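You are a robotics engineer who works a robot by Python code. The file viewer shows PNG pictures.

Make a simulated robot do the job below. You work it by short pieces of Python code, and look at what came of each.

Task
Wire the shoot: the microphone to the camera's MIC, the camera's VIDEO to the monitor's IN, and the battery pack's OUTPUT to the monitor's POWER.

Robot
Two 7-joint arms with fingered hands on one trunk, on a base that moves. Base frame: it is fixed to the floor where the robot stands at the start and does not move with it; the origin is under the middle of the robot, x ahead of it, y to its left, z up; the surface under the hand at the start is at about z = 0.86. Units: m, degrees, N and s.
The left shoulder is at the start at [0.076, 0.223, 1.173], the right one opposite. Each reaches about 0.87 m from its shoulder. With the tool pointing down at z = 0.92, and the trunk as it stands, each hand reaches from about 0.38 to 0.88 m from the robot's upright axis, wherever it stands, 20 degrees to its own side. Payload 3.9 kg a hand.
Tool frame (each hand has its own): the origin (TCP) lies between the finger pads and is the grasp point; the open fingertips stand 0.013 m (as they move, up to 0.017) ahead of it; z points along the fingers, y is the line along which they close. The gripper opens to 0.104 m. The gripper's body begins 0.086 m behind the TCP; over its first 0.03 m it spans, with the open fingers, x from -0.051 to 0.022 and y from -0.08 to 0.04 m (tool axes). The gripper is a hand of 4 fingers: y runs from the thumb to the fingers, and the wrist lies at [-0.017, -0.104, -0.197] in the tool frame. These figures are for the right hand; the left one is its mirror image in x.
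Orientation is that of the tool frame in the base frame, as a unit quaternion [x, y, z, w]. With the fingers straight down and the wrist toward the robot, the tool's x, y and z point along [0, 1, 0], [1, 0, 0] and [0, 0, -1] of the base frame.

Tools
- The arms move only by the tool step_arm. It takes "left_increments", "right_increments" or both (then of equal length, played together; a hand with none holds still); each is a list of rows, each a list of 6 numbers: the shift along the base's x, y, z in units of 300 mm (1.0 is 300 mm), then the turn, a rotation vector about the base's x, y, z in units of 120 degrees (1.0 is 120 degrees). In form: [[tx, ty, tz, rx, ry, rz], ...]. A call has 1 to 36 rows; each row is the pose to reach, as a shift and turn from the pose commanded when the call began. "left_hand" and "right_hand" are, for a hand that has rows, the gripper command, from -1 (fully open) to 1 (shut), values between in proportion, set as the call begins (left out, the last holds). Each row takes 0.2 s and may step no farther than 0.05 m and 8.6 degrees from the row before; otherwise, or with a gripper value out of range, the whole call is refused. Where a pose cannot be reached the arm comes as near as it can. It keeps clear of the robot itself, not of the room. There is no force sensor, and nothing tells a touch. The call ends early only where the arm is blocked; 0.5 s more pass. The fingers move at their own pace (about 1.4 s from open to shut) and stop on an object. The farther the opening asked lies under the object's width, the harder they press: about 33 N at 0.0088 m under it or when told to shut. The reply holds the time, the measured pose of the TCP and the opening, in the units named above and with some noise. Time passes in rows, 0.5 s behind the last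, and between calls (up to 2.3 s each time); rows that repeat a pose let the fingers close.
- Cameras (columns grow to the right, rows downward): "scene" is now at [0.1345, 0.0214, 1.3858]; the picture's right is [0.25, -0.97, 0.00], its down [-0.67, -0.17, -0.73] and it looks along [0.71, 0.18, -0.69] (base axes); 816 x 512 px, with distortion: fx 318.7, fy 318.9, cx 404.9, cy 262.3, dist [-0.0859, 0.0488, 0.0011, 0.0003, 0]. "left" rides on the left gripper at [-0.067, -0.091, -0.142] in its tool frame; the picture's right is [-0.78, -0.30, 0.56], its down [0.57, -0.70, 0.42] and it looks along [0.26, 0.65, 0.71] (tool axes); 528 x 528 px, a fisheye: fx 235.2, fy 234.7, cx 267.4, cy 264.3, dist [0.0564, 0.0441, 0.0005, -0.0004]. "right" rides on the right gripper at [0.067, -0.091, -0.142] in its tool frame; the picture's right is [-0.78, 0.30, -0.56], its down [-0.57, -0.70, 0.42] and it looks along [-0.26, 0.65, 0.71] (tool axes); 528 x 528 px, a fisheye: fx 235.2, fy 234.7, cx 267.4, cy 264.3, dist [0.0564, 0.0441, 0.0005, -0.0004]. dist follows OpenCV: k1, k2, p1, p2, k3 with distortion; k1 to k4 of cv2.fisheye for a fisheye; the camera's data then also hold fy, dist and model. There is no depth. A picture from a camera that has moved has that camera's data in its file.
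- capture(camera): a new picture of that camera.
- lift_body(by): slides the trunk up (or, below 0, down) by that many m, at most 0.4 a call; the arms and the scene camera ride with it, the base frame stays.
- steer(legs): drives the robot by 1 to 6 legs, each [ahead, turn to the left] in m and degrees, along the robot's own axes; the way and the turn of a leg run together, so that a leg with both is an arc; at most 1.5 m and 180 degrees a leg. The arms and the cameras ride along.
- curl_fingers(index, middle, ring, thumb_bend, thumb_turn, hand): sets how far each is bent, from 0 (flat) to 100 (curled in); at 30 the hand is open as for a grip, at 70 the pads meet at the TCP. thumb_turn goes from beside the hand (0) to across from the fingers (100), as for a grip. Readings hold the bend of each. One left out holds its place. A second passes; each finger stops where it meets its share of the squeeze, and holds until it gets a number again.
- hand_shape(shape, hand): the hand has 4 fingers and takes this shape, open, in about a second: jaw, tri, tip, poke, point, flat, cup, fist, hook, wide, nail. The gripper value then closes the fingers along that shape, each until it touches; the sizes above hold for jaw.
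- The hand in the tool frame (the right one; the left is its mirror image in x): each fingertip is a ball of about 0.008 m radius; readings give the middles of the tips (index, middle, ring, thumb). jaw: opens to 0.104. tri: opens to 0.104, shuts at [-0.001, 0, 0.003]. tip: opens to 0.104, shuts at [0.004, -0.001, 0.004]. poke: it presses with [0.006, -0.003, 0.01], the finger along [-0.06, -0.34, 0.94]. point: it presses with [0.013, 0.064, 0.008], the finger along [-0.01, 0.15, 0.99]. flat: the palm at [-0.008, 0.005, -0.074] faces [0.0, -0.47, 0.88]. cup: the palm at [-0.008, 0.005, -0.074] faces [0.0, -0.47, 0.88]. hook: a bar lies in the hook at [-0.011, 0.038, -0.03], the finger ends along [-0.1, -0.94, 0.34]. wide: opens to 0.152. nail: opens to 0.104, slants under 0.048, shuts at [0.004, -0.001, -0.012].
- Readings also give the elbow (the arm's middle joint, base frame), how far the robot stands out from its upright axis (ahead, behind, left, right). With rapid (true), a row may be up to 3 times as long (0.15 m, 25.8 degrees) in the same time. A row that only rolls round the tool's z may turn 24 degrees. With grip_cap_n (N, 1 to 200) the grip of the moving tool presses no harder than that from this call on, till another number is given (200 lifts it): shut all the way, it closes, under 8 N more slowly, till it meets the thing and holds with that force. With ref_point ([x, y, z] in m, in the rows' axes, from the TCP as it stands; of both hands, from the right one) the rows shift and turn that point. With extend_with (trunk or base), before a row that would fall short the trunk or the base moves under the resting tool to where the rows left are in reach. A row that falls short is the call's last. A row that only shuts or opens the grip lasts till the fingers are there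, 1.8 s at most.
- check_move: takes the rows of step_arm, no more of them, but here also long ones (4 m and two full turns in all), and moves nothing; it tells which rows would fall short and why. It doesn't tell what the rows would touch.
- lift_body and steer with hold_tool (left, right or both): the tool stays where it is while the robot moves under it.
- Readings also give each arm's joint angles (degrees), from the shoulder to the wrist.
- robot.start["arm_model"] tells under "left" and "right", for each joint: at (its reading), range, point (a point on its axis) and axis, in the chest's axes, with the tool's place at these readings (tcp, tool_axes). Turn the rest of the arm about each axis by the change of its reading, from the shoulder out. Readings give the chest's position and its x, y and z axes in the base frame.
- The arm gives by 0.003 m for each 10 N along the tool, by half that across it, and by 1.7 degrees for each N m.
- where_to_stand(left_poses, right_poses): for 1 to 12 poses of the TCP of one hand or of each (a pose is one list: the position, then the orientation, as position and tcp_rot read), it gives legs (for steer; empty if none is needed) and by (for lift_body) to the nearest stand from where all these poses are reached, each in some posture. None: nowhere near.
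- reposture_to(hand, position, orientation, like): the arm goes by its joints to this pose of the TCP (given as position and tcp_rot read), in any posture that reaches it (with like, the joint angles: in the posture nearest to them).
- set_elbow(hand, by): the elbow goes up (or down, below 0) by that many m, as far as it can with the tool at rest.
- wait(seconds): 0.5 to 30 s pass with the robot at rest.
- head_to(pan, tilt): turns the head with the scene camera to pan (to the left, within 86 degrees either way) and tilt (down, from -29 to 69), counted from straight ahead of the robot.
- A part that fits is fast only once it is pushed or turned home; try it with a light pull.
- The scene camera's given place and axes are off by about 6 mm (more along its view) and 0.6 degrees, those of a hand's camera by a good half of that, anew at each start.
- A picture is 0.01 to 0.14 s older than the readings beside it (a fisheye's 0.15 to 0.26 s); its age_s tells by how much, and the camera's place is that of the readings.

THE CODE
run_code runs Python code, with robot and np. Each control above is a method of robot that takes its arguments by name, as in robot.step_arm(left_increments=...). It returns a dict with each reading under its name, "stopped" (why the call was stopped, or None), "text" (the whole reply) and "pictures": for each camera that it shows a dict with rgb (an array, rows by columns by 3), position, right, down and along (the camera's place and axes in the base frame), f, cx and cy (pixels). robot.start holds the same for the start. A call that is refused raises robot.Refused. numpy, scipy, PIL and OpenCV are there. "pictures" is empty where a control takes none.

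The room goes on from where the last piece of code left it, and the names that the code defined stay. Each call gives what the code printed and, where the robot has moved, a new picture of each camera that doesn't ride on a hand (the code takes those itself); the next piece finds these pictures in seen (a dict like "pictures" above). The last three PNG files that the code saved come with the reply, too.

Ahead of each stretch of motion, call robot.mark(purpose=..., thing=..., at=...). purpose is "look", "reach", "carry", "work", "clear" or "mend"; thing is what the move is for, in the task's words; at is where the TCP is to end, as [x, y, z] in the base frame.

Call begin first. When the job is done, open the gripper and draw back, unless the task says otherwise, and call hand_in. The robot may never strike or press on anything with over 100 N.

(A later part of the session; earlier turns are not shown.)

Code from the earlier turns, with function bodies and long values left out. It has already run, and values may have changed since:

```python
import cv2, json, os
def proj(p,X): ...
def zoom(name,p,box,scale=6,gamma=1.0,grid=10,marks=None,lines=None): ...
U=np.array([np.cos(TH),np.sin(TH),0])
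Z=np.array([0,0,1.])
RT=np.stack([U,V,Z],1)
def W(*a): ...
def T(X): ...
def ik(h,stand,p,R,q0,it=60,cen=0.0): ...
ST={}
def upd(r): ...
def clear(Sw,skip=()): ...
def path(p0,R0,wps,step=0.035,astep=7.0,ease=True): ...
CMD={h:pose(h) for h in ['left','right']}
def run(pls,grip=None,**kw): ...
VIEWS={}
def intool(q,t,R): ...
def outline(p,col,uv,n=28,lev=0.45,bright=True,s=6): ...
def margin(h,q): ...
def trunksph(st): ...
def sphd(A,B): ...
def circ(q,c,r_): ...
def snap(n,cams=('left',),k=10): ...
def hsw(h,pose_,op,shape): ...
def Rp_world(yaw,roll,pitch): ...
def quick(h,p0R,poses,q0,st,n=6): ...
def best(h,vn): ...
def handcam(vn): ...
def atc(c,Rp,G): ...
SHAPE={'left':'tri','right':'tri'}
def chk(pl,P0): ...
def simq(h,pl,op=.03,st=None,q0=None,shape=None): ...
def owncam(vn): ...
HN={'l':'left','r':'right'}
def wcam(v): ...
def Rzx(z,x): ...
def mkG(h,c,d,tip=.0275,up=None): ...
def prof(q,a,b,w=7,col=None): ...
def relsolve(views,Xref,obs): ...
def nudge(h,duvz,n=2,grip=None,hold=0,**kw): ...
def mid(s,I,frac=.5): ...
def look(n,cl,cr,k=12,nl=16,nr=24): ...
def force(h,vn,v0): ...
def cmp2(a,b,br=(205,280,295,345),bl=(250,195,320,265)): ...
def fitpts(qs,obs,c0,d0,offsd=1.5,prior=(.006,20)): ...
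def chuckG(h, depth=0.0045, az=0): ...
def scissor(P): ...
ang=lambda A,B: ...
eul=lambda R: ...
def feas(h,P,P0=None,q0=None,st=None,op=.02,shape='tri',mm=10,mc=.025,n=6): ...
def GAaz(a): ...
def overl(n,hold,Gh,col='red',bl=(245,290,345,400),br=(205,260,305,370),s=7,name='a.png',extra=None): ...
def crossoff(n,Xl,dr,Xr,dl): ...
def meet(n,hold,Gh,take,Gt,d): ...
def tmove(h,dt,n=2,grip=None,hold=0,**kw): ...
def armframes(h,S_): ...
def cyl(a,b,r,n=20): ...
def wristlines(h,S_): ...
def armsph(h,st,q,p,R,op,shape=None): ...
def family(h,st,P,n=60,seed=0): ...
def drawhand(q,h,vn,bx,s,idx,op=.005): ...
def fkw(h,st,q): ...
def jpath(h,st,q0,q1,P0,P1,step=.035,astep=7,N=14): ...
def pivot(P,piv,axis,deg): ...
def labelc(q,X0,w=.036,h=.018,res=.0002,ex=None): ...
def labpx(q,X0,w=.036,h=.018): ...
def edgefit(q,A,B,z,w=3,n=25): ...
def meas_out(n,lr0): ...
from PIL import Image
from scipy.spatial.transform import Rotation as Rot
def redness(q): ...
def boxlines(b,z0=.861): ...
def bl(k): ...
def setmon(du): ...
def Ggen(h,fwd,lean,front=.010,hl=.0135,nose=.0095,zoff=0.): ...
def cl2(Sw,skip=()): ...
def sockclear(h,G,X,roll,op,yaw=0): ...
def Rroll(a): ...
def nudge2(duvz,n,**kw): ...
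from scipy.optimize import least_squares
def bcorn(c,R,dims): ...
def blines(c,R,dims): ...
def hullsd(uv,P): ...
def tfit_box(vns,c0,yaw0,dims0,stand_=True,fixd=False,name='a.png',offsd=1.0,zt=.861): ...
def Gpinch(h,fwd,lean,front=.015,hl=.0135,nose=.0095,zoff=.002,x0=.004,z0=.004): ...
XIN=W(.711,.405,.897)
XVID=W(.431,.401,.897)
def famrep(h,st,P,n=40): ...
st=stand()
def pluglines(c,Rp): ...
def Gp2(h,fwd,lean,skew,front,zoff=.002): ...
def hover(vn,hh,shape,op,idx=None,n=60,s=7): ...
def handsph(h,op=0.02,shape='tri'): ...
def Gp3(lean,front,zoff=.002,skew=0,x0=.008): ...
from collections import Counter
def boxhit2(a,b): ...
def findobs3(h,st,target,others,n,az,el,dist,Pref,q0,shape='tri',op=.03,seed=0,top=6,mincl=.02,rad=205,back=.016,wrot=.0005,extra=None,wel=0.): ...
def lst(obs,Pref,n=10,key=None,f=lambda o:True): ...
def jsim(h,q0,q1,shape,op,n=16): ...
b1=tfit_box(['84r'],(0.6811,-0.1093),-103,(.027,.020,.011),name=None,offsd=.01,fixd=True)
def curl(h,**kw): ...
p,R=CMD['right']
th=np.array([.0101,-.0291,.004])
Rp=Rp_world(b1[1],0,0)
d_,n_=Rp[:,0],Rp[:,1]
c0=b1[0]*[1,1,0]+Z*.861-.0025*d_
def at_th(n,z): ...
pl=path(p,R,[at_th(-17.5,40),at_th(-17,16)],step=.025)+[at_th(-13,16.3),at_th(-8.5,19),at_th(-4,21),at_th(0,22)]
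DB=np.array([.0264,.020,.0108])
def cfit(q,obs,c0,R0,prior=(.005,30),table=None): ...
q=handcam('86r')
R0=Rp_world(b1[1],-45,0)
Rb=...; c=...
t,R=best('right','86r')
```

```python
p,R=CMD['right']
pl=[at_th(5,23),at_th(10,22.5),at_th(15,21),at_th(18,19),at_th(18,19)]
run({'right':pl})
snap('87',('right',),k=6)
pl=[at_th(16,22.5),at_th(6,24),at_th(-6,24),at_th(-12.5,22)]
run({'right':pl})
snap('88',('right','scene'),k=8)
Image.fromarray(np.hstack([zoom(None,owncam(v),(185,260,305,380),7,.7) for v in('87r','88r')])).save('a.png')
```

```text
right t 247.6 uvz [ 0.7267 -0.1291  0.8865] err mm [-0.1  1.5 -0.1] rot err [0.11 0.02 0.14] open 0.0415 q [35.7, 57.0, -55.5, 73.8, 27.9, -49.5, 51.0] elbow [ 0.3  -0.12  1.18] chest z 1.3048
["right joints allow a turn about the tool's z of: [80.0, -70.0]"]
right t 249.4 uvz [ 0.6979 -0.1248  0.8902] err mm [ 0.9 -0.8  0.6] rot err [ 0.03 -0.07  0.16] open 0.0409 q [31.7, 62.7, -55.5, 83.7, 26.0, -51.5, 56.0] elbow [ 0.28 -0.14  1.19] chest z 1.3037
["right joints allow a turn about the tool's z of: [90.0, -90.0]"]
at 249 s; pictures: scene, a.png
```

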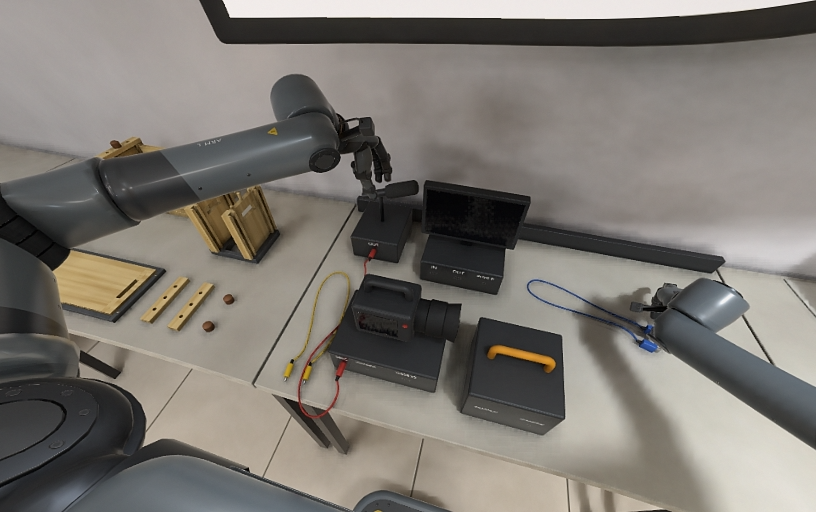

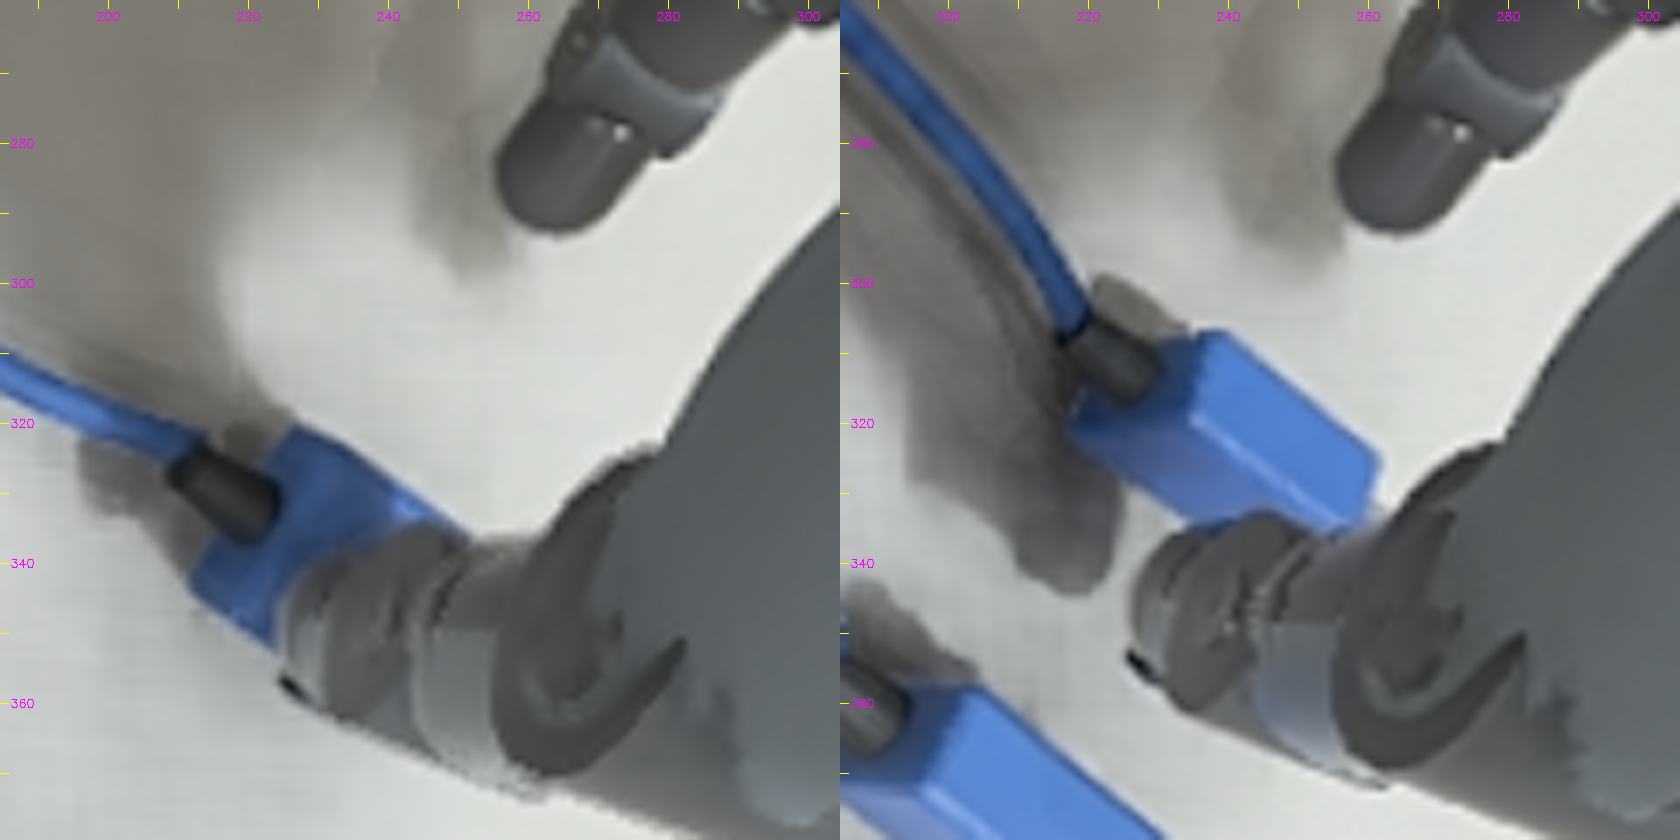

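```python
q=handcam('88r')
b1=tfit_box(['88r'],(0.688,-0.116),-102,tuple(DB),name='a.png',offsd=.01,fixd=True)
print(((b1[0]-c0)@n_*1e3).round(1),((b1[0]-c0)@d_*1e3).round(1))
_hs5=handsph
def handsph(h,op=0.02,shape='tri'):
    sg=1 if h=='right' else -1
    if shape=='pin2':
        S_=_hs5(h,op,shape);S_[10:14]=[(-sg*.011,.1056,-.019,.009),(-sg*.011,.087,-.033,.010),(-sg*.011,.067,-.047,.011),(-sg*.011,.047,-.062,.010)];return S_
    if shape=='pin':
        S_=_hs5(h,op,'tip');S_[5:9,0]+=sg*np.array([.008,.007,.004,.002]);return S_
    return _hs5(h,op,shape)
def Gpin(h,fwd,lean,front,across='w',flip=1,pc=(.0085,-.001,.004)):
    """pinch; plug frame x forward, y width, z thickness. front = body front ahead of pinch"""
    sg=1 if h=='right' else -1;s=sg*(1 if fwd=='i' else -1);L_=np.radians(lean)
    d=np.array([s*np.cos(L_),0,np.sin(L_)]);up=np.array([s*np.sin(L_),0,-np.cos(L_)])
    c=np.array([sg*pc[0],pc[1],pc[2]])+(front-DB[0]/2)*d
    Rp=np.stack([d,np.cross(up,d),up],1) if across=='w' else np.stack([d,flip*up,np.cross(d,flip*up)],1)
    return dict(c=c,Rp=Rp,tip=DB[0]/2+.0095,hl=DB[0]/2,nose=.0095)
for lean in(15,20,25):
    GT=Gpin('left','i',lean,.019)
    for nm,X in(('IN',XIN),('VID',XVID)):
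        P=atc(X-(.0132+.016)*U,Rp_world(0,0,0),GT);P2=atc(X-(.0132)*U,Rp_world(0,0,0),GT)
        print(lean,nm,{k:(round(float(v[0]),3),v[1]) for k,v in cl2(np.vstack([hsw('left',P,.018,'pin'),hsw('left',P2,.018,'pin')])).items() if v[0]<.02},famrep('left',st,P,24))
# hand-to-hand gap for the choices
for gl in(-15,-25):
  for shp in('pin2','pin'):
    for flip in(1,-1):
        GG=Gpin('right','r',gl,.006,'t',flip);GT=Gpin('left','i',20,.019)
        A=hsw('right',atc(np.zeros(3),np.eye(3),GG),.009,shp)
        print(gl,shp,flip,'giver y in plug frame',GG['Rp'][1].round(1),[round(float(sphd(A,hsw('left',atc(np.zeros(3),np.eye(3),GT),op,'pin'))),4) for op in(.018,.034)])
```

```text
c [ 0.6893 -0.1175  0.871 ] yaw -100.3 dims [26.4 20.  10.8] off [-0. -0.]
7.6 4.1
15 IN {'mon': (0.01, 34)} ['j6+1 n=8 best [93, 17, -122, 61, -92, 76, -19] m=25']
15 VID {'cam': (0.01, 34)} ['j6+1 n=8 best [77, 25, -106, 111, -114, 102, 24] m=13', 'j6-1 n=6 best [-32, -10, -52, 109, -67, -102, 124] m=13']
20 IN {'mon': (0.01, 34)} []
20 VID {'cam': (0.01, 34)} ['j6+1 n=8 best [87, 18, -114, 110, -109, 95, 33] m=20', 'j6-1 n=6 best [-32, -7, -53, 109, -67, -100, 129] m=15']
25 IN {'cam': (0.014, 21), 'mon': (0.01, 34), 'lens': (0.011, 25)} []
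25 VID {'cam': (0.01, 34)} ['j6+1 n=6 best [99, 7, -123, 109, -100, 83, 43] m=24', 'j6-1 n=6 best [-33, -3, -55, 109, -69, -98, 135] m=17']
-15 pin2 1 giver y in plug frame [ 0.  0. -1.] [0.0062, 0.0073]
-15 pin2 -1 giver y in plug frame [ 0. -0.  1.] [0.0061, 0.0083]
-15 pin 1 giver y in plug frame [ 0.  0. -1.] [0.0052, 0.0063]
-15 pin -1 giver y in plug frame [ 0. -0.  1.] [0.0055, 0.0083]
-25 pin2 1 giver y in plug frame [ 0.  0. -1.] [0.0067, 0.0111]
-25 pin2 -1 giver y in plug frame [ 0. -0.  1.] [0.0065, 0.0114]
-25 pin 1 giver y in plug frame [ 0.  0. -1.] [0.0065, 0.0101]
-25 pin -1 giver y in plug frame [ 0. -0.  1.] [0.0058, 0.0112]
at 249 s; pictures: a.png
```

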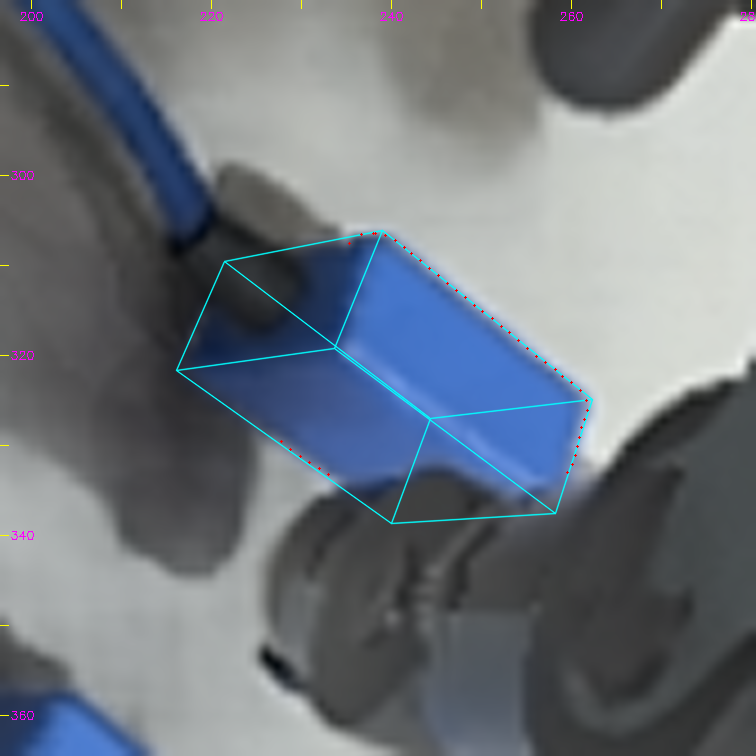

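```python
_hs6=handsph
def handsph(h,op=0.02,shape='tri'):
    if shape.startswith('pinx'):
        sg=1 if h=='right' else -1;x=float(shape[4:])*1e-3
        S_=_hs5(h,op,'tip');S_[5:9,0]+=sg*x*np.array([1,.85,.55,.25]);return S_
    return _hs6(h,op,shape)
def Gsk(h,fwd,lean,front,xt,xi=.008,w=.034):
    """index at x=xi, thumb at x=xt (toward the index side); plug width along the line of the two tips"""
    sg=1 if h=='right' else -1;s=sg*(1 if fwd=='i' else -1);L_=np.radians(lean)
    a=np.array([sg*xi,w/2-.001,.004]);b=np.array([sg*xt,-w/2-.001,.004]);y=(a-b)/np.linalg.norm(a-b);z=np.array([0,0,1.]);x=np.cross(y,z)
    d=s*x*np.cos(L_)+z*np.sin(L_);up=s*x*np.sin(L_)-z*np.cos(L_)
    return dict(c=(a+b)/2+(front-DB[0]/2)*d,Rp=np.stack([d,np.cross(up,d),up],1),tip=DB[0]/2+.0095,hl=DB[0]/2,nose=.0095)
for xt in(8,12,16):
  for lean in(20,24,28):
    GT=Gsk('left','r',lean,.0195,xt*1e-3);shp='pinx%d'%xt
    for nm,X in(('IN',XIN),):
        P=atc(X-(.0132+.016)*U,Rp_world(0,0,0),GT);P2=atc(X-(.0132)*U,Rp_world(0,0,0),GT)
        print(xt,lean,nm,{k:(round(float(v[0]),3),v[1]) for k,v in cl2(np.vstack([hsw('left',P,.018,shp),hsw('left',P2,.018,shp)])).items() if v[0]<.02},famrep('left',st,P,14) if lean==24 else '')
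GT=Gsk('left','r',24,.0195,.014);P=atc(XVID-(.0132+.016)*U,Rp_world(0,0,0),GT);print('VID',famrep('left',st,P,20))
for lean in(8,15):
    GT=Gsk('left','i',lean,.0195,.014);P=atc(XIN-(.0132+.016)*U,Rp_world(0,0,0),GT)
    for q_ in family('left',st,P,16)[:8]: print(lean,q_.round(),margin('left',q_).round(),{k:(round(float(v[0]),3),v[1]) for k,v in cl2(armsph('left',st,q_,*P,.018,'pinx14')).items() if v[0]<.015})
```

```text
8 20 IN {'cambody': (-0.005, 27), 'mon': (0.003, 39)} 
8 24 IN {'cambody': (-0.013, 27), 'mon': (0.006, 39)} ['j6+1 n=7 best [41, 46, -54, 74, -86, 40, 96] m=69', 'j6-1 n=1 best [92, 46, -120, 90, 156, -7, -95] m=8']
8 28 IN {'cambody': (-0.021, 27), 'mon': (0.009, 39)} 
12 20 IN {'cambody': (0.008, 27), 'mon': (0.005, 39)} 
12 24 IN {'cambody': (-0.001, 27), 'mon': (0.007, 39)} ['j6+1 n=7 best [42, 44, -54, 71, -85, 45, 90] m=67', 'j6-1 n=1 best [93, 45, -119, 87, 156, -12, -99] m=8']
12 28 IN {'cambody': (-0.009, 27), 'mon': (0.01, 39)} 
16 20 IN {'mon': (0.006, 40)} 
16 24 IN {'cambody': (0.012, 27), 'mon': (0.008, 39)} ['j6+1 n=6 best [44, 42, -54, 69, -85, 50, 84] m=65', 'j6-1 n=1 best [93, 43, -119, 85, 156, -18, -102] m=8']
16 28 IN {'cambody': (0.004, 27), 'mon': (0.011, 39)} 
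VID ['j6+1 n=7 best [-14, 43, -23, 127, -125, 60, 102] m=17', 'j6-1 n=2 best [70, 72, -127, 135, -18, -21, 38] m=9']
8 [  68.   25.  -78.   65. -135.   97.  -41.] 18.0 {}
8 [  93.   18. -121.   62.  -93.   76.  -32.] 26.0 {}
8 [ 33.   4. -24.  77. 158. 109. -76.] 6.0 {'cambody': (0.008, 35), 'camhandle': (-0.005, 33)}
8 [ 27. -18. -15.  63. -46. -98. 108.] 5.0 {'lens': (-0.017, 32)}
8 [  64.   26.  -86.   82.   47. -101.  157.] 14.0 {'camhandle': (0.004, 33), 'lens': (-0.003, 29)}
8 [  72.   25.  -85.   65. -129.   95.  -38.] 20.0 {}
8 [  29.   -7.  -29.   66.  -28. -104.  115.] 11.0 {'cambody': (0.01, 34), 'lens': (-0.021, 32)}
8 [  69.   25.  -81.   65. -133.   96.  -40.] 19.0 {}
15 [  68.   27.  -81.   71. -139.   96.  -33.] 19.0 {}
15 [  94.   18. -122.   66.  -99.   74.  -22.] 25.0 {}
15 [ 24.  -4. -18.  84. 142. 102. -79.] 13.0 {'cambody': (0.011, 33), 'camhandle': (-0.005, 33)}
15 [ 22. -15. -20.  68. -47. -94. 114.] 8.0 {'lens': (-0.026, 32)}
15 [  57.   26.  -82.   85.   34. -103.  160.] 12.0 {'cambody': (0.006, 32), 'camhandle': (-0.008, 33), 'lens': (-0.023, 29)}
15 [  72.   27.  -87.   70. -133.   94.  -30.] 21.0 {}
15 [ 24.  -8. -29.  70. -36. -99. 118.] 15.0 {'lens': (-0.028, 32)}
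15 [  70.   27.  -84.   70. -135.   95.  -31.] 20.0 {}
at 249 s; pictures: none, as the robot has not moved
```

```python
GT=Gsk('left','r',23,.0195,.015);SHT='pinx15'
PINL=atc(XIN-(.0132+.016)*U,Rp_world(0,0,0),GT)
qINL,e,pts=ik('left',st,*PINL,[44,42,-54,69,-85,50,84],200);print(qINL.round(),e,T(pts[3]).round(2))
Rpb=Rp_world(b1[1],0,0)   # x along plug, y away from robot, z up
def giver(lean,flip):
    GG=Gpin('right','r',lean,.006,'t',flip,pc=(.0085,-.001,.004));Rpw=np.stack([Rpb[:,0],flip*Z,np.cross(Rpb[:,0],flip*Z)],1)
    return GG,atc(b1[0],Rpw,GG)
ang=lambda A,B:np.degrees(Rot.from_matrix(A@B.T).magnitude())
def hosearch(n,lean,flip,shp,seed=0):
    rs=np.random.RandomState(seed);GG,Pp=giver(lean,flip);qp,_,_=quick('right',CMD['right'],[Pp],ST['right_joint angles'],st);out=[];cnt=Counter()
    A=hsw('right',atc(np.zeros(3),np.eye(3),GG),.009,shp)
    gaps=[round(float(sphd(A,hsw('left',atc(np.zeros(3),np.eye(3),GT),op,SHT))),4) for op in(.018,.034)]
    print('lean',lean,'flip',flip,shp,'gaps',gaps,'pick q',qp.round(),{k:round(float(v[0]),3) for k,v in clear(np.delete(hsw('right',Pp,.02,shp),[0,5],0)).items() if v[0]<.02})
    if min(gaps)<.002: return out
    for i in range(n):
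        Rp=Rot.random(random_state=rs).as_matrix();c=W(rs.uniform(.52,.68),rs.uniform(.12,.42),rs.uniform(1.05,1.2))
        Pg=atc(c,Rp,GG);Pt=atc(c,Rp,GT);a1,a2=ang(Pg[1],Pp[1]),ang(Pt[1],PINL[1])
        if a1+a2>230: continue
        if min(v[0] for v in cl2(np.vstack([hsw('right',Pg,.01,shp),hsw('left',Pt,.03,SHT)])).values())<.035: cnt['env']+=1;continue
        qg,e,m=quick('right',Pp,[Pg],qp,st,5)
        if e>2e-3 or m<12: cnt['g']+=1;continue
        qt,e,m2=quick('left',PINL,[Pt],qINL,st,5)
        if e>2e-3 or m2<12: cnt['t']+=1;continue
        Ag=armsph('right',st,qg,*Pg,.01,shp);At=armsph('left',st,qt,*Pt,.03,SHT)
        if min(v[0] for v in cl2(np.vstack([Ag,At])).values())<.03 or sphd(Ag[20:],At[20:])<.03 or sphd(np.vstack([Ag[:-4],At[:-4]]),trunksph(st))<.04: cnt['arm']+=1;continue
        out.append((a1+a2,c,Rp,qg,qt,a1,a2,m,m2))
    out.sort(key=lambda o:o[0]);print(len(out),dict(cnt))
    for o in out[:4]: print(' c',T(o[1]).round(2),'d',T(o[2][:,0]).round(2),'t',T(o[2][:,2]).round(2),'qg',o[3].round(),'qt',o[4].round(),np.round(o[5:]))
    return out
HO={}
for flip in(1,-1):
    for shp in('pin2','pin'):
        HO[flip,shp]=hosearch(6000,-25,flip,shp)
```

```text
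[ 44.  42. -54.  68. -85.  50.  85.] 5.0764501875160256e-05 [0.36 0.69 1.16]
lean -25 flip 1 pin2 gaps [0.0066, 0.0092] pick q [ 27.  67. -46.  72. 100. -26.   7.] {'table': 0.014}
44 {'env': 995, 't': 156, 'g': 379, 'arm': 93}
 c [0.65 0.2  1.13] d [-0.27 -0.96  0.09] t [-0.96  0.28  0.08] qg [ 49.  68. -48. 127.  51. -75.  92.] qt [  82.   43.  -77.  107. -136.   53.   57.] [  9. 124.  17.  28.]
 c [0.58 0.4  1.13] d [ 0.32 -0.93  0.19] t [-0.6  -0.04  0.8 ] qg [ 88.  25. -69.  72. 105. -97.  66.] qt [ 58.  67. -49. 111. -86.  76.  50.] [60. 76. 18. 33.]
 c [0.62 0.36 1.1 ] d [ 0.15 -0.98 -0.11] t [-0.86 -0.18  0.48] qg [ 65.  46. -57. 102.  85. -70.  69.] qt [  77.   53.  -70.  110. -113.   80.   57.] [ 36. 101.  36.  34.]
 c [0.66 0.2  1.1 ] d [-0.2  -0.97 -0.13] t [-0.97  0.18  0.13] qg [ 42.  72. -47. 122.  56. -53.  87.] qt [  88.   33.  -83.   98. -133.   63.   55.] [ 11. 128.  22.  31.]
lean -25 flip 1 pin gaps [0.0057, 0.0082] pick q [ 27.  67. -46.  72. 100. -26.   7.] {'table': 0.017}
53 {'env': 917, 't': 177, 'arm': 111, 'g': 409}
 c [0.65 0.2  1.13] d [-0.27 -0.96  0.09] t [-0.96  0.28  0.08] qg [ 49.  68. -48. 127.  51. -75.  92.] qt [  82.   43.  -77.  107. -136.   53.   57.] [  9. 124.  17.  28.]
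 c [0.65 0.26 1.1 ] d [ 0.27 -0.95  0.19] t [-0.67 -0.04  0.75] qg [ 79.  38. -65.  72.  97. -97.  51.] qt [ 73.  39. -61.  87. -97.  73.  53.] [54. 80. 18. 42.]
 c [0.58 0.4  1.13] d [ 0.32 -0.93  0.19] t [-0.6  -0.04  0.8 ] qg [ 88.  25. -69.  72. 105. -97.  66.] qt [ 58.  67. -49. 111. -86.  76.  50.] [60. 76. 18. 33.]
 c [0.62 0.36 1.1 ] d [ 0.15 -0.98 -0.11] t [-0.86 -0.18  0.48] qg [ 65.  46. -57. 102.  85. -70.  69.] qt [  77.   53.  -70.  110. -113.   80.   57.] [ 36. 101.  36.  34.]
lean -25 flip -1 pin2 gaps [0.001, 0.001] pick q [ 27.  67. -46.  72. 100. -26.   7.] {'table': 0.014}
lean -25 flip -1 pin gaps [0.001, 0.001] pick q [ 27.  67. -46.  72. 100. -26.   7.] {'table': 0.017}
at 249 s; pictures: none, as the robot has not moved
```

```python
GG,Pp=giver(-25,1)
Pp=(Pp[0]+Z*.0005,Pp[1])
p,R=CMD['right'];pc=np.array([.0085,-.001,.004])
a0=p+R@pc;a1=Pp[0]+Pp[1]@pc;print(T(a0),T(a1))
rv=Rot.from_matrix(Pp[1]@R.T).as_rotvec();pl=[]
for s,sz in[(.12,0),(.3,0),(.48,0.05),(.66,.2),(.83,.45),(.95,.8),(1,1)]:
    Ri=Rot.from_rotvec(rv*s).as_matrix()@R;a=a0+(a1-a0)*[s,s,sz];pl.append((a-Ri@pc,Ri))
print(chk(pl,CMD['right']));simq('right',pl,op=.04)
robot.mark(purpose='reach',thing='blue video plug',at=list(Pp[0]))
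run({'right':pl},grip_cap_n=14)
snap('89',('right',),k=8);print(ST['right_bend'],ST['right_fingertips'])
q=owncam('89r');t,R=best('right','89r')
zoom('a.png',q,(190,260,310,380),7,.7,lines=[proj(q,l) for l in blines(GG['c'],GG['Rp'],DB)]+[circ(q,np.array(x),.008) for x in ST['right_fingertips']]);
```

```text
[ 0.69763805 -0.11682891  0.88344102] [ 0.68802026 -0.12458028  0.8715    ]
(np.float64(0.005), np.float64(7.4))
right 7 rows err 0.0001 margin 60 q [ 27.  66. -45.  71.  99. -27.   7.] elbow [ 0.26 -0.15  1.2 ] {'table': (0.003, 6, 5)}
right t 251.2 uvz [ 0.6865 -0.1344  0.8698] err mm [-0.9 -0.4 -1.7] rot err [ 0.08 -0.17 -0.31] open 0.0408 q [26.9, 66.7, -45.4, 71.5, 98.3, -26.2, 7.7] elbow [ 0.26 -0.15  1.2 ] chest z 1.3033
["right joints allow a turn about the tool's z of: [0.0, 0.0]"]
[56.0, 0.0, 100.0, 60.0, 94.0] [[0.0097, 0.0265, 0.0037], [-0.0111, 0.1056, -0.019], [-0.0307, -0.0091, -0.0606], [0.0098, -0.0303, 0.0034]]
at 251 s; pictures: scene, a.png
```

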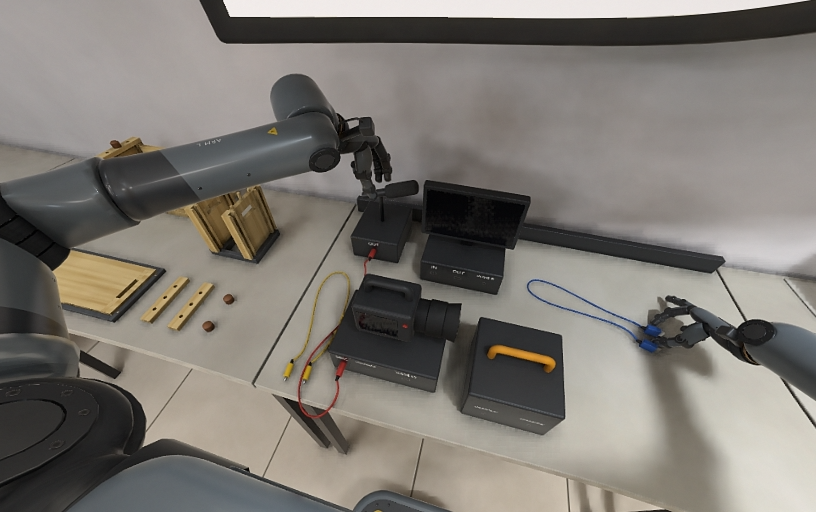

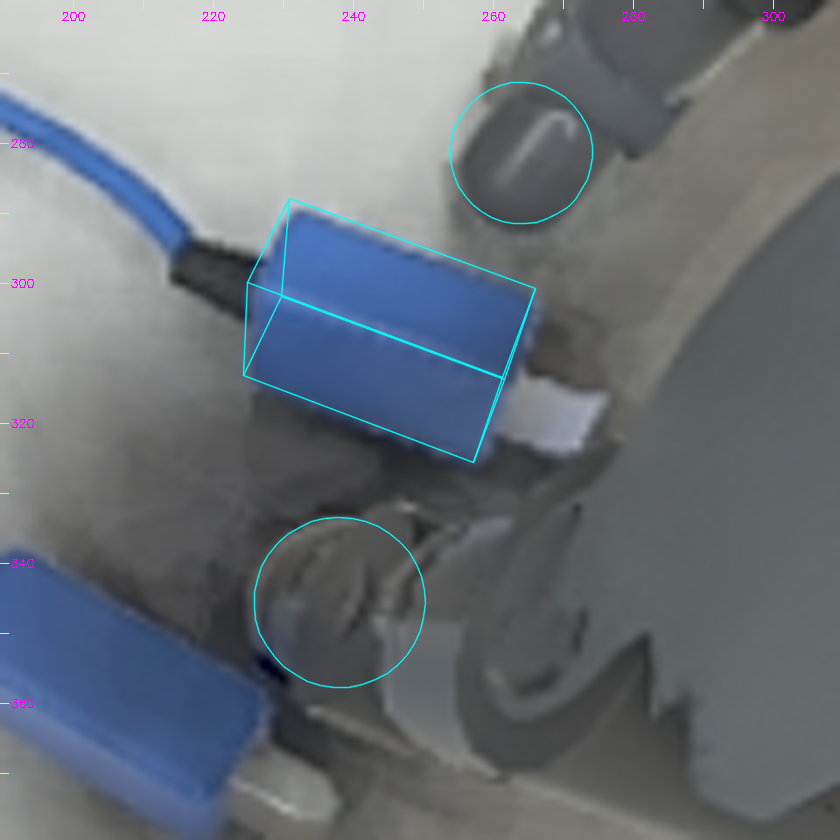

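```python
curl('right',index=70,thumb_bend=70)
snap('90',('right',),k=8)
q=owncam('90r')
zoom('a.png',q,(190,260,310,380),7,.7,lines=[proj(q,l) for l in blines(GG['c'],GG['Rp'],DB)]+[circ(q,np.array(x),.008) for x in ST['right_fingertips']]);
```

```text
t 252.5 fingers [65.0, 0.0, 100.0, 70.0, 96.0] [[0.0081, 0.0126, 0.0054], [-0.0111, 0.1056, -0.019], [-0.0307, -0.0091, -0.0606], [0.0092, -0.0152, 0.0049]] 0.0126 []
at 252 s; pictures: scene, a.png
```

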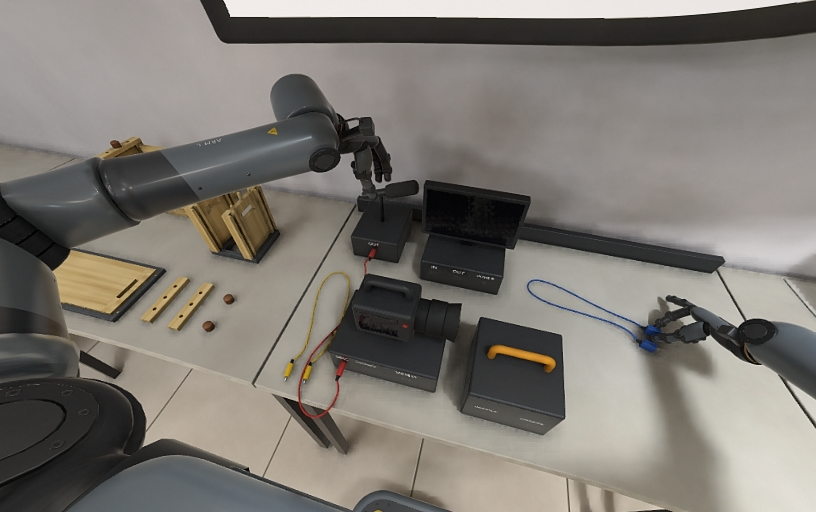

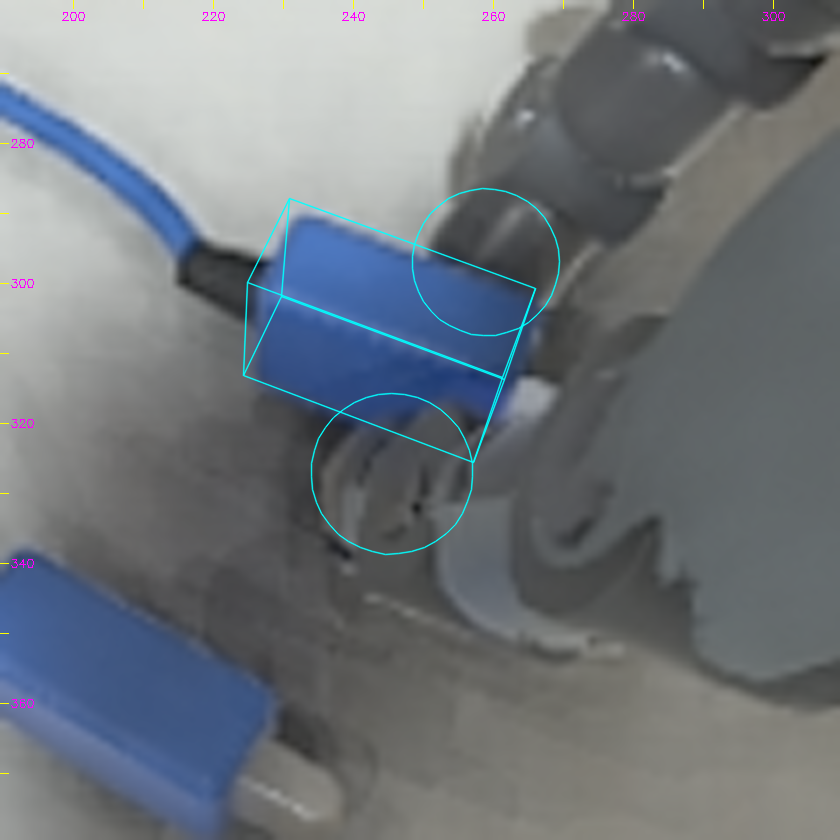

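```python
robot.mark(purpose='carry',thing='blue video plug (to the left hand)',at=list(W(.63,.24,1.10)))
p,R=CMD['right']
run({'right':[(p+Z*z*1e-3,R) for z in(0,3,10,20,30)]})
snap('91',('right',),k=8);print(ST['right_bend'],ST['right_fingertips'])
q=owncam('91r')
zoom('a.png',q,(190,260,310,380),7,.7,lines=[proj(q,l) for l in blines(GG['c'],GG['Rp'],DB)]+[circ(q,np.array(x),.008) for x in ST['right_fingertips']]);
```

```text
right t 253.9 uvz [ 0.6862 -0.1347  0.9004] err mm [-1.1 -0.7 -1.1] rot err [-0.08 -0.02 -0.28] open 0.0101 q [27.0, 71.0, -45.2, 76.6, 96.5, -27.2, 12.9] elbow [ 0.25 -0.16  1.22] chest z 1.3033
["right joints allow a turn about the tool's z of: [0.0, 0.0]"]
[68.0, 0.0, 100.0, 68.0, 96.0] [[0.0076, 0.009, 0.0049], [-0.0111, 0.1056, -0.019], [-0.0307, -0.0091, -0.0606], [0.0075, -0.0158, 0.004]]
at 254 s; pictures: scene, a.png
```

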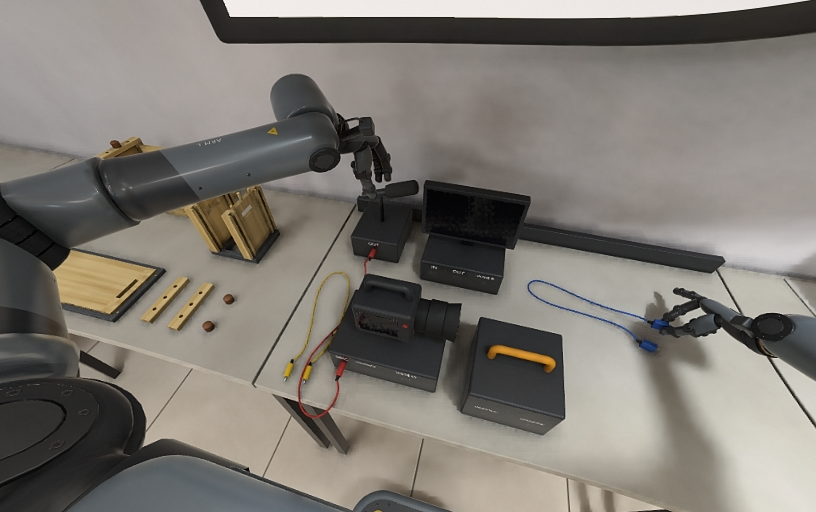

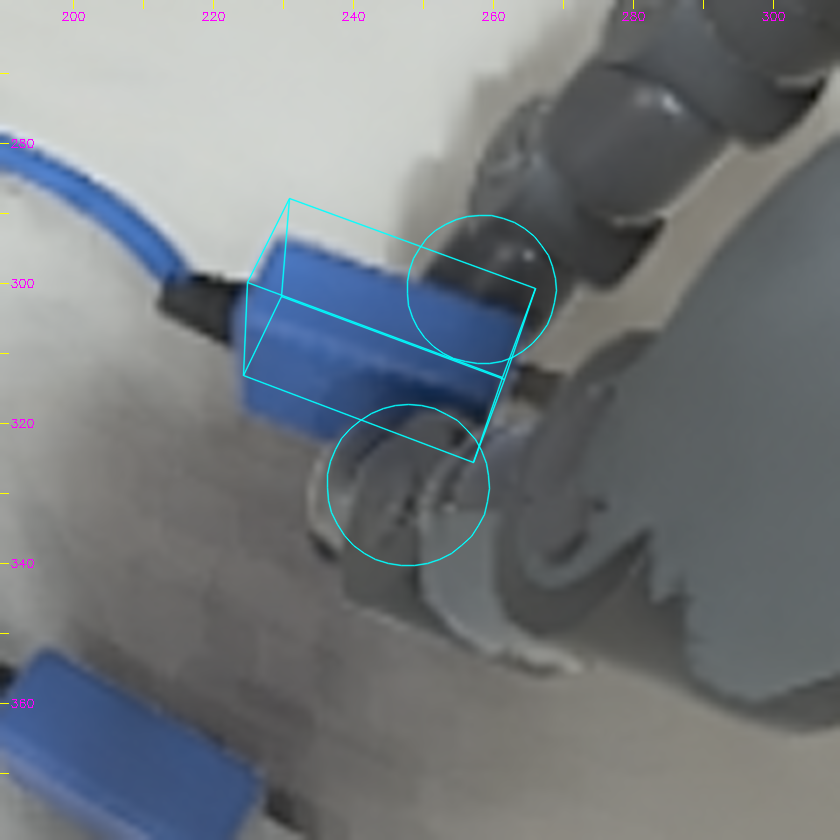

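```python
def bfit(vo,vs,c0,R0,name='a.png',prior=(.004,10),offsd=1.0,gate=.004,lum=(70,70),pts=(),excl=None,off0=None,verbose=True,n_=None):
    """box pose in the tool frame of the holding hand"""
    h=HN[vo[-1]];t,R=best(h,vo);qs=[owncam(vo)]+[intool(wcam(v),t,R) for v in vs];data=[]
    off0=np.zeros(2*len(vs)) if off0 is None else np.array(off0,float).ravel()
    m=lambda x:(c0+x[:3],Rot.from_rotvec(np.radians(x[3:6])).as_matrix()@R0)
    offs=lambda x,i:(x[4+2*i:6+2*i] if i else np.zeros(2))
    x=np.r_[np.zeros(6),off0]
    for i,q in enumerate(qs):
        px=q['f']/np.linalg.norm(c0-q['position']);o=offs(x,i)
        P,nr,lm=outline(q,'blue',proj(q,c0)[0]+o,n=int(.024*px)+4);k=(lm>lum[min(i,len(lum)-1)])&(np.abs(hullsd(proj(q,bcorn(c0,R0,DB))+o,P))<gate*px+1)
        if excl: k&=~excl(i,P)
        data.append(P[k])
    def f(x):
        c,Rb=m(x);r=[x[:3]/prior[0],x[3:6]/prior[1],(x[6:]-off0)/offsd]
        for i,(q,P) in enumerate(zip(qs,data)):
            if len(P): r.append(hullsd(proj(q,bcorn(c,Rb,DB))+offs(x,i),P)/.25)
        for i,s,uv in pts: r+=[(proj(qs[i],c+Rb@(np.array(s)*DB/2))[0]+offs(x,i)-uv)/.5]*3
        return np.concatenate(r)
    for fs in(10,3,1): x=least_squares(f,x,loss='cauchy',f_scale=fs,x_scale=[1e-3]*3+[1]*(len(x)-3)).x
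    c,Rb=m(x);e=Rot.from_matrix(RT.T@R@Rb).as_euler('ZYX',degrees=True)
    if verbose: print('c',(c*1e3).round(1),'moved (plug axes)',(R0.T@x[:3]*1e3).round(1),'turned',(R0.T@x[3:6]).round(1),'off',x[6:].round(1),'| world',T(t+R@c).round(4),'yaw,roll,pitch',np.round([e[0],-e[2],-e[1]],1))
    ims=[]
    for i,(q,P) in enumerate(zip(qs,data)):
        o=offs(x,i);u,v=(proj(q,c)[0]+o).astype(int);px=q['f']/np.linalg.norm(c-q['position']);n=n_ or int(.03*px)+4;s=max(2,(1640//max(2,len(qs)))//(2*n));bx=(u-n,v-n,u+n,v+n)
        img=zoom(None,q,bx,s,.7,lines=[proj(q,l)+o for l in pluglines(c,Rb)])
        for a_ in P[::2]: cv2.circle(img,(int((a_[0]-bx[0]+.5)*s),int((a_[1]-bx[1]+.5)*s)),1,(255,0,0),-1)
        ims.append(img)
    hh=min(len(i) for i in ims)
    if name: Image.fromarray(np.hstack([i[:hh] for i in ims])).save(name)
    return dict(c=c,Rp=Rb,tip=DB[0]/2+.0095,hl=DB[0]/2,nose=.0095,off=x[6:])
G1=bfit('91r',[],GG['c']+[0,-.003,.001],GG['Rp'],prior=(.0015,5),pts=[(0,(-1,1,1),(227,306.5))])
def hoeval(c,Rp,GG,shp='pin2'):
    Pg=atc(c,Rp,GG);Pt=atc(c,Rp,GT);a1,a2=ang(Pg[1],CMD['right'][1]),ang(Pt[1],PINL[1])
    qg,e,m=quick('right',CMD['right'],[Pg],ST['right_joint angles'],st,5);qt,e2,m2=quick('left',PINL,[Pt],qINL,st,5)
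    Ag=armsph('right',st,qg,*Pg,.01,shp);At=armsph('left',st,qt,*Pt,.03,SHT);ce=min(v[0] for v in cl2(np.vstack([Ag,At])).values())
    cost=a1+a2+3*max(0,32-m)+3*max(0,32-m2)+1e5*(e+e2)+3e3*max(0,.05-ce)+3e3*max(0,.05-sphd(Ag[20:],At[20:]))+300*max(0,T(c)[1]-.24)+500*max(0,.61-T(c)[0])+200*(c[2]-1.05)
    return cost,qg,qt,(a1,a2,m,m2,ce*1e3)
rs=np.random.RandomState(1);o=HO[1,'pin2'][2];c,Rp=o[1],o[2];bc=hoeval(c,Rp,G1)
for i in range(350):
    c2=c+rs.randn(3)*.012;R2=Rot.from_rotvec(rs.randn(3)*.07).as_matrix()@Rp;e=hoeval(c2,R2,G1)
    if e[0]<bc[0]: bc,c,Rp=e,c2,R2
cH,RH=c,Rp;print(T(cH).round(3),[T(RH[:,i]).round(2) for i in range(3)],bc[1].round(),bc[2].round(),np.round(bc[3]))
```

```text
c [13.9 -4.2  7.8] moved (plug axes) [ 1.1 -0.3  0.2] turned [ 0.8 -1.4  4.4] off [] | world [ 0.6857 -0.1174  0.8999] yaw,roll,pitch [-101.8  -90.8    4.4]
[0.616 0.216 1.088] [array([ 0.05, -1.  ,  0.05]), array([0.69, 0.07, 0.72]), array([-0.72,  0.  ,  0.69])] [ 61.  58. -54.  97.  99. -83.  63.] [  78.   32.  -67.   88. -101.   76.   50.] [46. 95. 32. 39. 75.]
at 254 s; pictures: a.png
```

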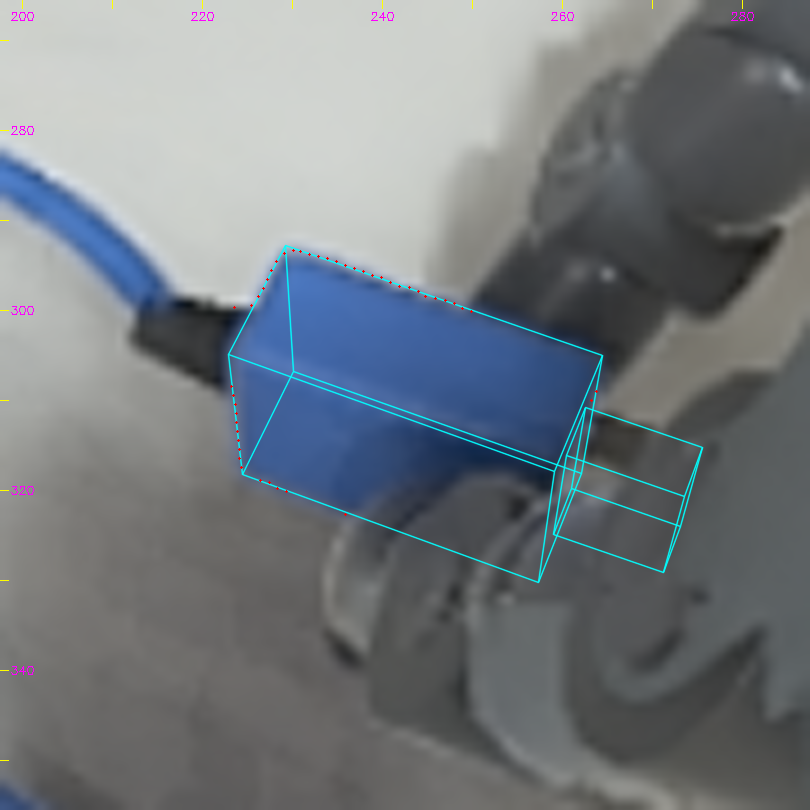

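```python
Pg=atc(cH,RH,G1);Pt=atc(cH,RH,GT)
for dirn,nm in((-Pt[1][:,2],'-z'),(RH[:,2],'t'),((-Pt[1][:,2]-.3*RH[:,0]),'-z,-d')):
    dirn=dirn/np.linalg.norm(dirn)
    print(nm,[round(float(sphd(hsw('right',Pg,.009,'pin2'),hsw('left',(Pt[0]+dirn*s,Pt[1]),.034,SHT))),3) for s in np.arange(0,.07,.01)])
Ppre=(Pt[0]-Pt[1][:,2]*.05,Pt[1]);qpre,e,_=ik('left',st,*Ppre,bc[2],100);print(qpre.round(),e,T(Ppre[0]))
jsim('left',ST['left_joint angles'],qpre,'tri',.045)
p,R=CMD['right']
plr=path(p,R,[(W(.665,-.03,1.0),Rot.from_rotvec(Rot.from_matrix(Pg[1]@R.T).as_rotvec()*.35).as_matrix()@R),Pg],step=.035)
SR,q=simq('right',plr,op=.01);Al=armsph('left',st,qpre,*Ppre,.04,SHT);print([round(float(sphd(s,Al)),3) for s in SR])
```

```text
-z [0.009, 0.011, 0.014, 0.02, 0.027, 0.034, 0.043, 0.052]
t [0.009, 0.007, 0.007, 0.01, 0.015, 0.023, 0.031, 0.04]
-z,-d [0.009, 0.012, 0.018, 0.025, 0.032, 0.041, 0.05, 0.059]
[ 79.  38. -65.  98. -99.  80.  55.] 2.4068735592376704e-05 [0.57418639 0.23350238 1.12241075]
{'cabinet': (0.002, np.float64(0.47), 19)}
[[0.7, 0.53, 1.14], [0.76, 0.47, 1.23], [0.76, 0.38, 1.31], [0.71, 0.29, 1.35], [0.63, 0.22, 1.34], [0.56, 0.18, 1.28], [0.53, 0.18, 1.2], [0.55, 0.21, 1.14]]
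right 14 rows err 0.0001 margin 32 q [ 62.  57. -54.  96.  99. -83.  63.] elbow [ 0.37 -0.09  1.27] {}
[0.31, 0.289, 0.268, 0.248, 0.228, 0.21, 0.194, 0.179, 0.155, 0.124, 0.093, 0.061, 0.043, 0.034]
at 254 s; pictures: none, as the robot has not moved
```

```python
sol=[s for s in family('left',st,PINL,80) if s[5]<0];sol.sort(key=lambda s:s[2])
for q_ in sol[::2]: print(q_.round(),margin('left',q_).round(),T(ik('left',st,*PINL,q_)[2][3]).round(2),{k:(round(float(v[0]),3),v[1]) for k,v in cl2(armsph('left',st,q_,*PINL,.018,SHT)[29:]).items() if v[0]<.03})
```

```text
[ 103.   30. -140.   73. -151.  -26. -138.] 7.0 [0.45 0.57 1.38] {'cabinet': (0.0, 12)}
[ 101.   33. -136.   75. -159.  -24. -134.] 5.0 [0.45 0.58 1.38] {'cabinet': (0.003, 12)}
[  93.   43. -119.   84.  156.  -18. -101.] 8.0 [0.44 0.63 1.35] {'cabinet': (0.027, 12)}
[  93.   43. -119.   85.  155.  -18. -101.] 9.0 [0.44 0.63 1.35] {'cabinet': (0.028, 12)}
[  86.   47. -111.   89.  133.  -19.  -84.] 31.0 [0.43 0.66 1.33] {}
[  82.   49. -106.   90.  122.  -20.  -77.] 41.0 [0.42 0.67 1.32] {}
[ 64.  52. -83.  92.  97. -32. -66.] 52.0 [0.4  0.7  1.25] {}
[ 55.  50. -71.  92.  89. -39. -66.] 52.0 [0.38 0.71 1.21] {}
[ 50.  48. -65.  92.  85. -43. -66.] 52.0 [0.37 0.71 1.2 ] {}
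[ 34.  35. -40.  90.  68. -61. -72.] 54.0 [0.33 0.67 1.12] {'camhandle': (0.013, 3)}
[ 31.  30. -34.  90.  63. -66. -74.] 49.0 [0.32 0.65 1.1 ] {'camhandle': (0.008, 3)}
[ 25.  -1.  -4.  85.  34. -87. -92.] 22.0 [0.3  0.52 1.05] {'cambody': (0.012, 5), 'camhandle': (-0.012, 4)}
[ 25.  -7.   1.  84.  29. -89. -96.] 16.0 [0.29 0.5  1.05] {'cambody': (0.013, 5), 'camhandle': (-0.01, 4)}
at 254 s; pictures: none, as the robot has not moved
```

```python
qINL,e,_=ik('left',st,*PINL,[55,50,-71,92,89,-39,-66],100)
rs=np.random.RandomState(2);c,Rp=cH,RH;bc=hoeval(c,Rp,G1);print(bc)
for i in range(400):
    c2=c+rs.randn(3)*.012;R2=Rot.from_rotvec(rs.randn(3)*.07).as_matrix()@Rp;e=hoeval(c2,R2,G1)
    if e[0]<bc[0]: bc,c,Rp=e,c2,R2
cH,RH=c,Rp;print(T(cH).round(3),[T(RH[:,i]).round(2) for i in range(3)],bc[1].round(),bc[2].round(),np.round(bc[3]))
Pg=atc(cH,RH,G1);Pt=atc(cH,RH,GT);Ppre=(Pt[0]-Pt[1][:,2]*.04-RH[:,0]*.008,Pt[1])
p,R=CMD['left'];rv=Rot.from_matrix(Ppre[1]@R.T).as_rotvec();print(T(np.degrees(rv)).round(),np.degrees(np.linalg.norm(rv)))
if rv[2]>0: rv=rv*(1-2*np.pi/np.linalg.norm(rv))
pll=path(p,R,[(p+(Ppre[0]-p)*.45+Z*.0,Rot.from_rotvec(rv*.5).as_matrix()@R),Ppre],step=.035,astep=8.3)
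p,R=CMD['right']
plr=path(p,R,[(W(.665,-.03,1.0),Rot.from_rotvec(Rot.from_matrix(Pg[1]@R.T).as_rotvec()*.35).as_matrix()@R),Pg],step=.03)
SL,q=simq('left',pll,op=.045);SR,q=simq('right',plr+[plr[-1]]*(len(pll)-len(plr)),op=.01);print([round(float(sphd(a,b)),3) for a,b in zip(SL,SR)]);print([round(float(clear(s)['cabinet'][0]),3) for s in SL],chk(pll,CMD['left']))
```

```text
(np.float64(159.51589683017923), array([ 61.13706132,  58.08092957, -53.52894778,  96.94123714,
        99.06594108, -83.24090093,  63.37095658]), array([  86.15545787,   36.6788203 ,  -79.64678255,  110.40755299,
         78.84290754,  -68.68706077, -107.21223729]), (np.float64(45.8701957858436), np.float64(95.36518152864888), np.float64(31.759099073915436), np.float64(33.592447013888176), np.float64(51.341921939293044)))
[0.694 0.114 1.025] [array([ 0.29, -0.89,  0.34]), array([0.37, 0.43, 0.82]), array([-0.88, -0.11,  0.46])] [ 63.  54. -61.  82.  82. -77.  33.] [ 83.  13. -94.  83.  44. -52. -74.] [40. 85. 38. 36. 57.]
[-100.   49.  136.] 175.08278371708744
left 25 rows err 0.0001 margin 26 q [  92.   18. -102.   95.   44.  -50.  -61.] elbow [0.45 0.51 1.32] {}
right 25 rows err 0.0001 margin 37 q [ 63.  53. -60.  80.  81. -78.  33.] elbow [ 0.38 -0.07  1.26] {}
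[0.529, 0.529, 0.513, 0.473, 0.433, 0.389, 0.334, 0.28, 0.229, 0.183, 0.154, 0.132, 0.115, 0.102, 0.094, 0.091, 0.092, 0.09, 0.077, 0.062, 0.049, 0.039, 0.036, 0.029, 0.024]
[0.07, 0.072, 0.075, 0.078, 0.082, 0.086, 0.09, 0.093, 0.093, 0.092, 0.092, 0.091, 0.09, 0.088, 0.086, 0.084, 0.082, 0.079, 0.076, 0.073, 0.069, 0.066, 0.062, 0.061, 0.06] (np.float64(0.021), np.float64(7.9))
at 254 s; pictures: none, as the robot has not moved
```

```python
curl('left',index=55,middle=100,ring=100,thumb_bend=55,thumb_turn=89);SHAPE['left']=SHT
p,R=CMD['right']
plr=path(p,R,[(W(.69,-.04,.965),Rot.from_rotvec(Rot.from_matrix(Pg[1]@R.T).as_rotvec()*.35).as_matrix()@R),Pg],step=.016)
print(len(plr))
robot.mark(purpose='carry',thing='blue video plug (hand-over to the left hand)',at=list(Pg[0]))
run({'left':pll,'right':plr})
snap('92',('left','right','scene'),k=8);print(ST['right_bend'],ST['right_fingertips'],ST['left_bend'],ST['left_fingertips'])
Image.fromarray(np.hstack([zoom(None,VIEWS['92l'],(180,200,390,410),4,.6),zoom(None,VIEWS['92r'],(130,200,340,410),4,.6)])).save('a.png')
```

```text
t 255.2 fingers [55.0, 83.0, 100.0, 59.0, 90.0] [[-0.009, 0.0271, 0.0044], [0.0108, -0.0128, -0.0219], [0.0303, -0.0094, -0.0606], [-0.0155, -0.03, 0.003]] 0.0425 []
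19
left t 260.8 uvz [0.6484 0.1265 1.0323] err mm [ 1.1 -0.2 -3.1] rot err [ 0.01  0.23 -0.13] open 0.0428 q [91.7, 17.9, -102.2, 94.2, 43.6, -49.5, -61.4] elbow [0.45 0.51 1.32] chest z 1.3057
right t 260.8 uvz [0.7034 0.1012 1.0284] err mm [0.5 0.6 0.5] rot err [-0.18  0.06  0.07] open 0.0101 q [63.3, 53.2, -60.6, 80.4, 81.2, -77.6, 32.7] elbow [ 0.39 -0.07  1.27] chest z 1.3057
["left joints allow a turn about the tool's z of: [60.0, -100.0]", "right joints allow a turn about the tool's z of: [90.0, -60.0]"]
[68.0, 0.0, 100.0, 68.0, 96.0] [[0.0076, 0.009, 0.0049], [-0.0111, 0.1065, -0.0195], [-0.0307, -0.0091, -0.0606], [0.0075, -0.0158, 0.004]] [55.0, 100.0, 100.0, 54.0, 90.0] [[-0.009, 0.0271, 0.0044], [0.0123, -0.0068, -0.0566], [0.0303, -0.0094, -0.0606], [-0.0155, -0.03, 0.003]]
at 261 s; pictures: scene, a.png
```

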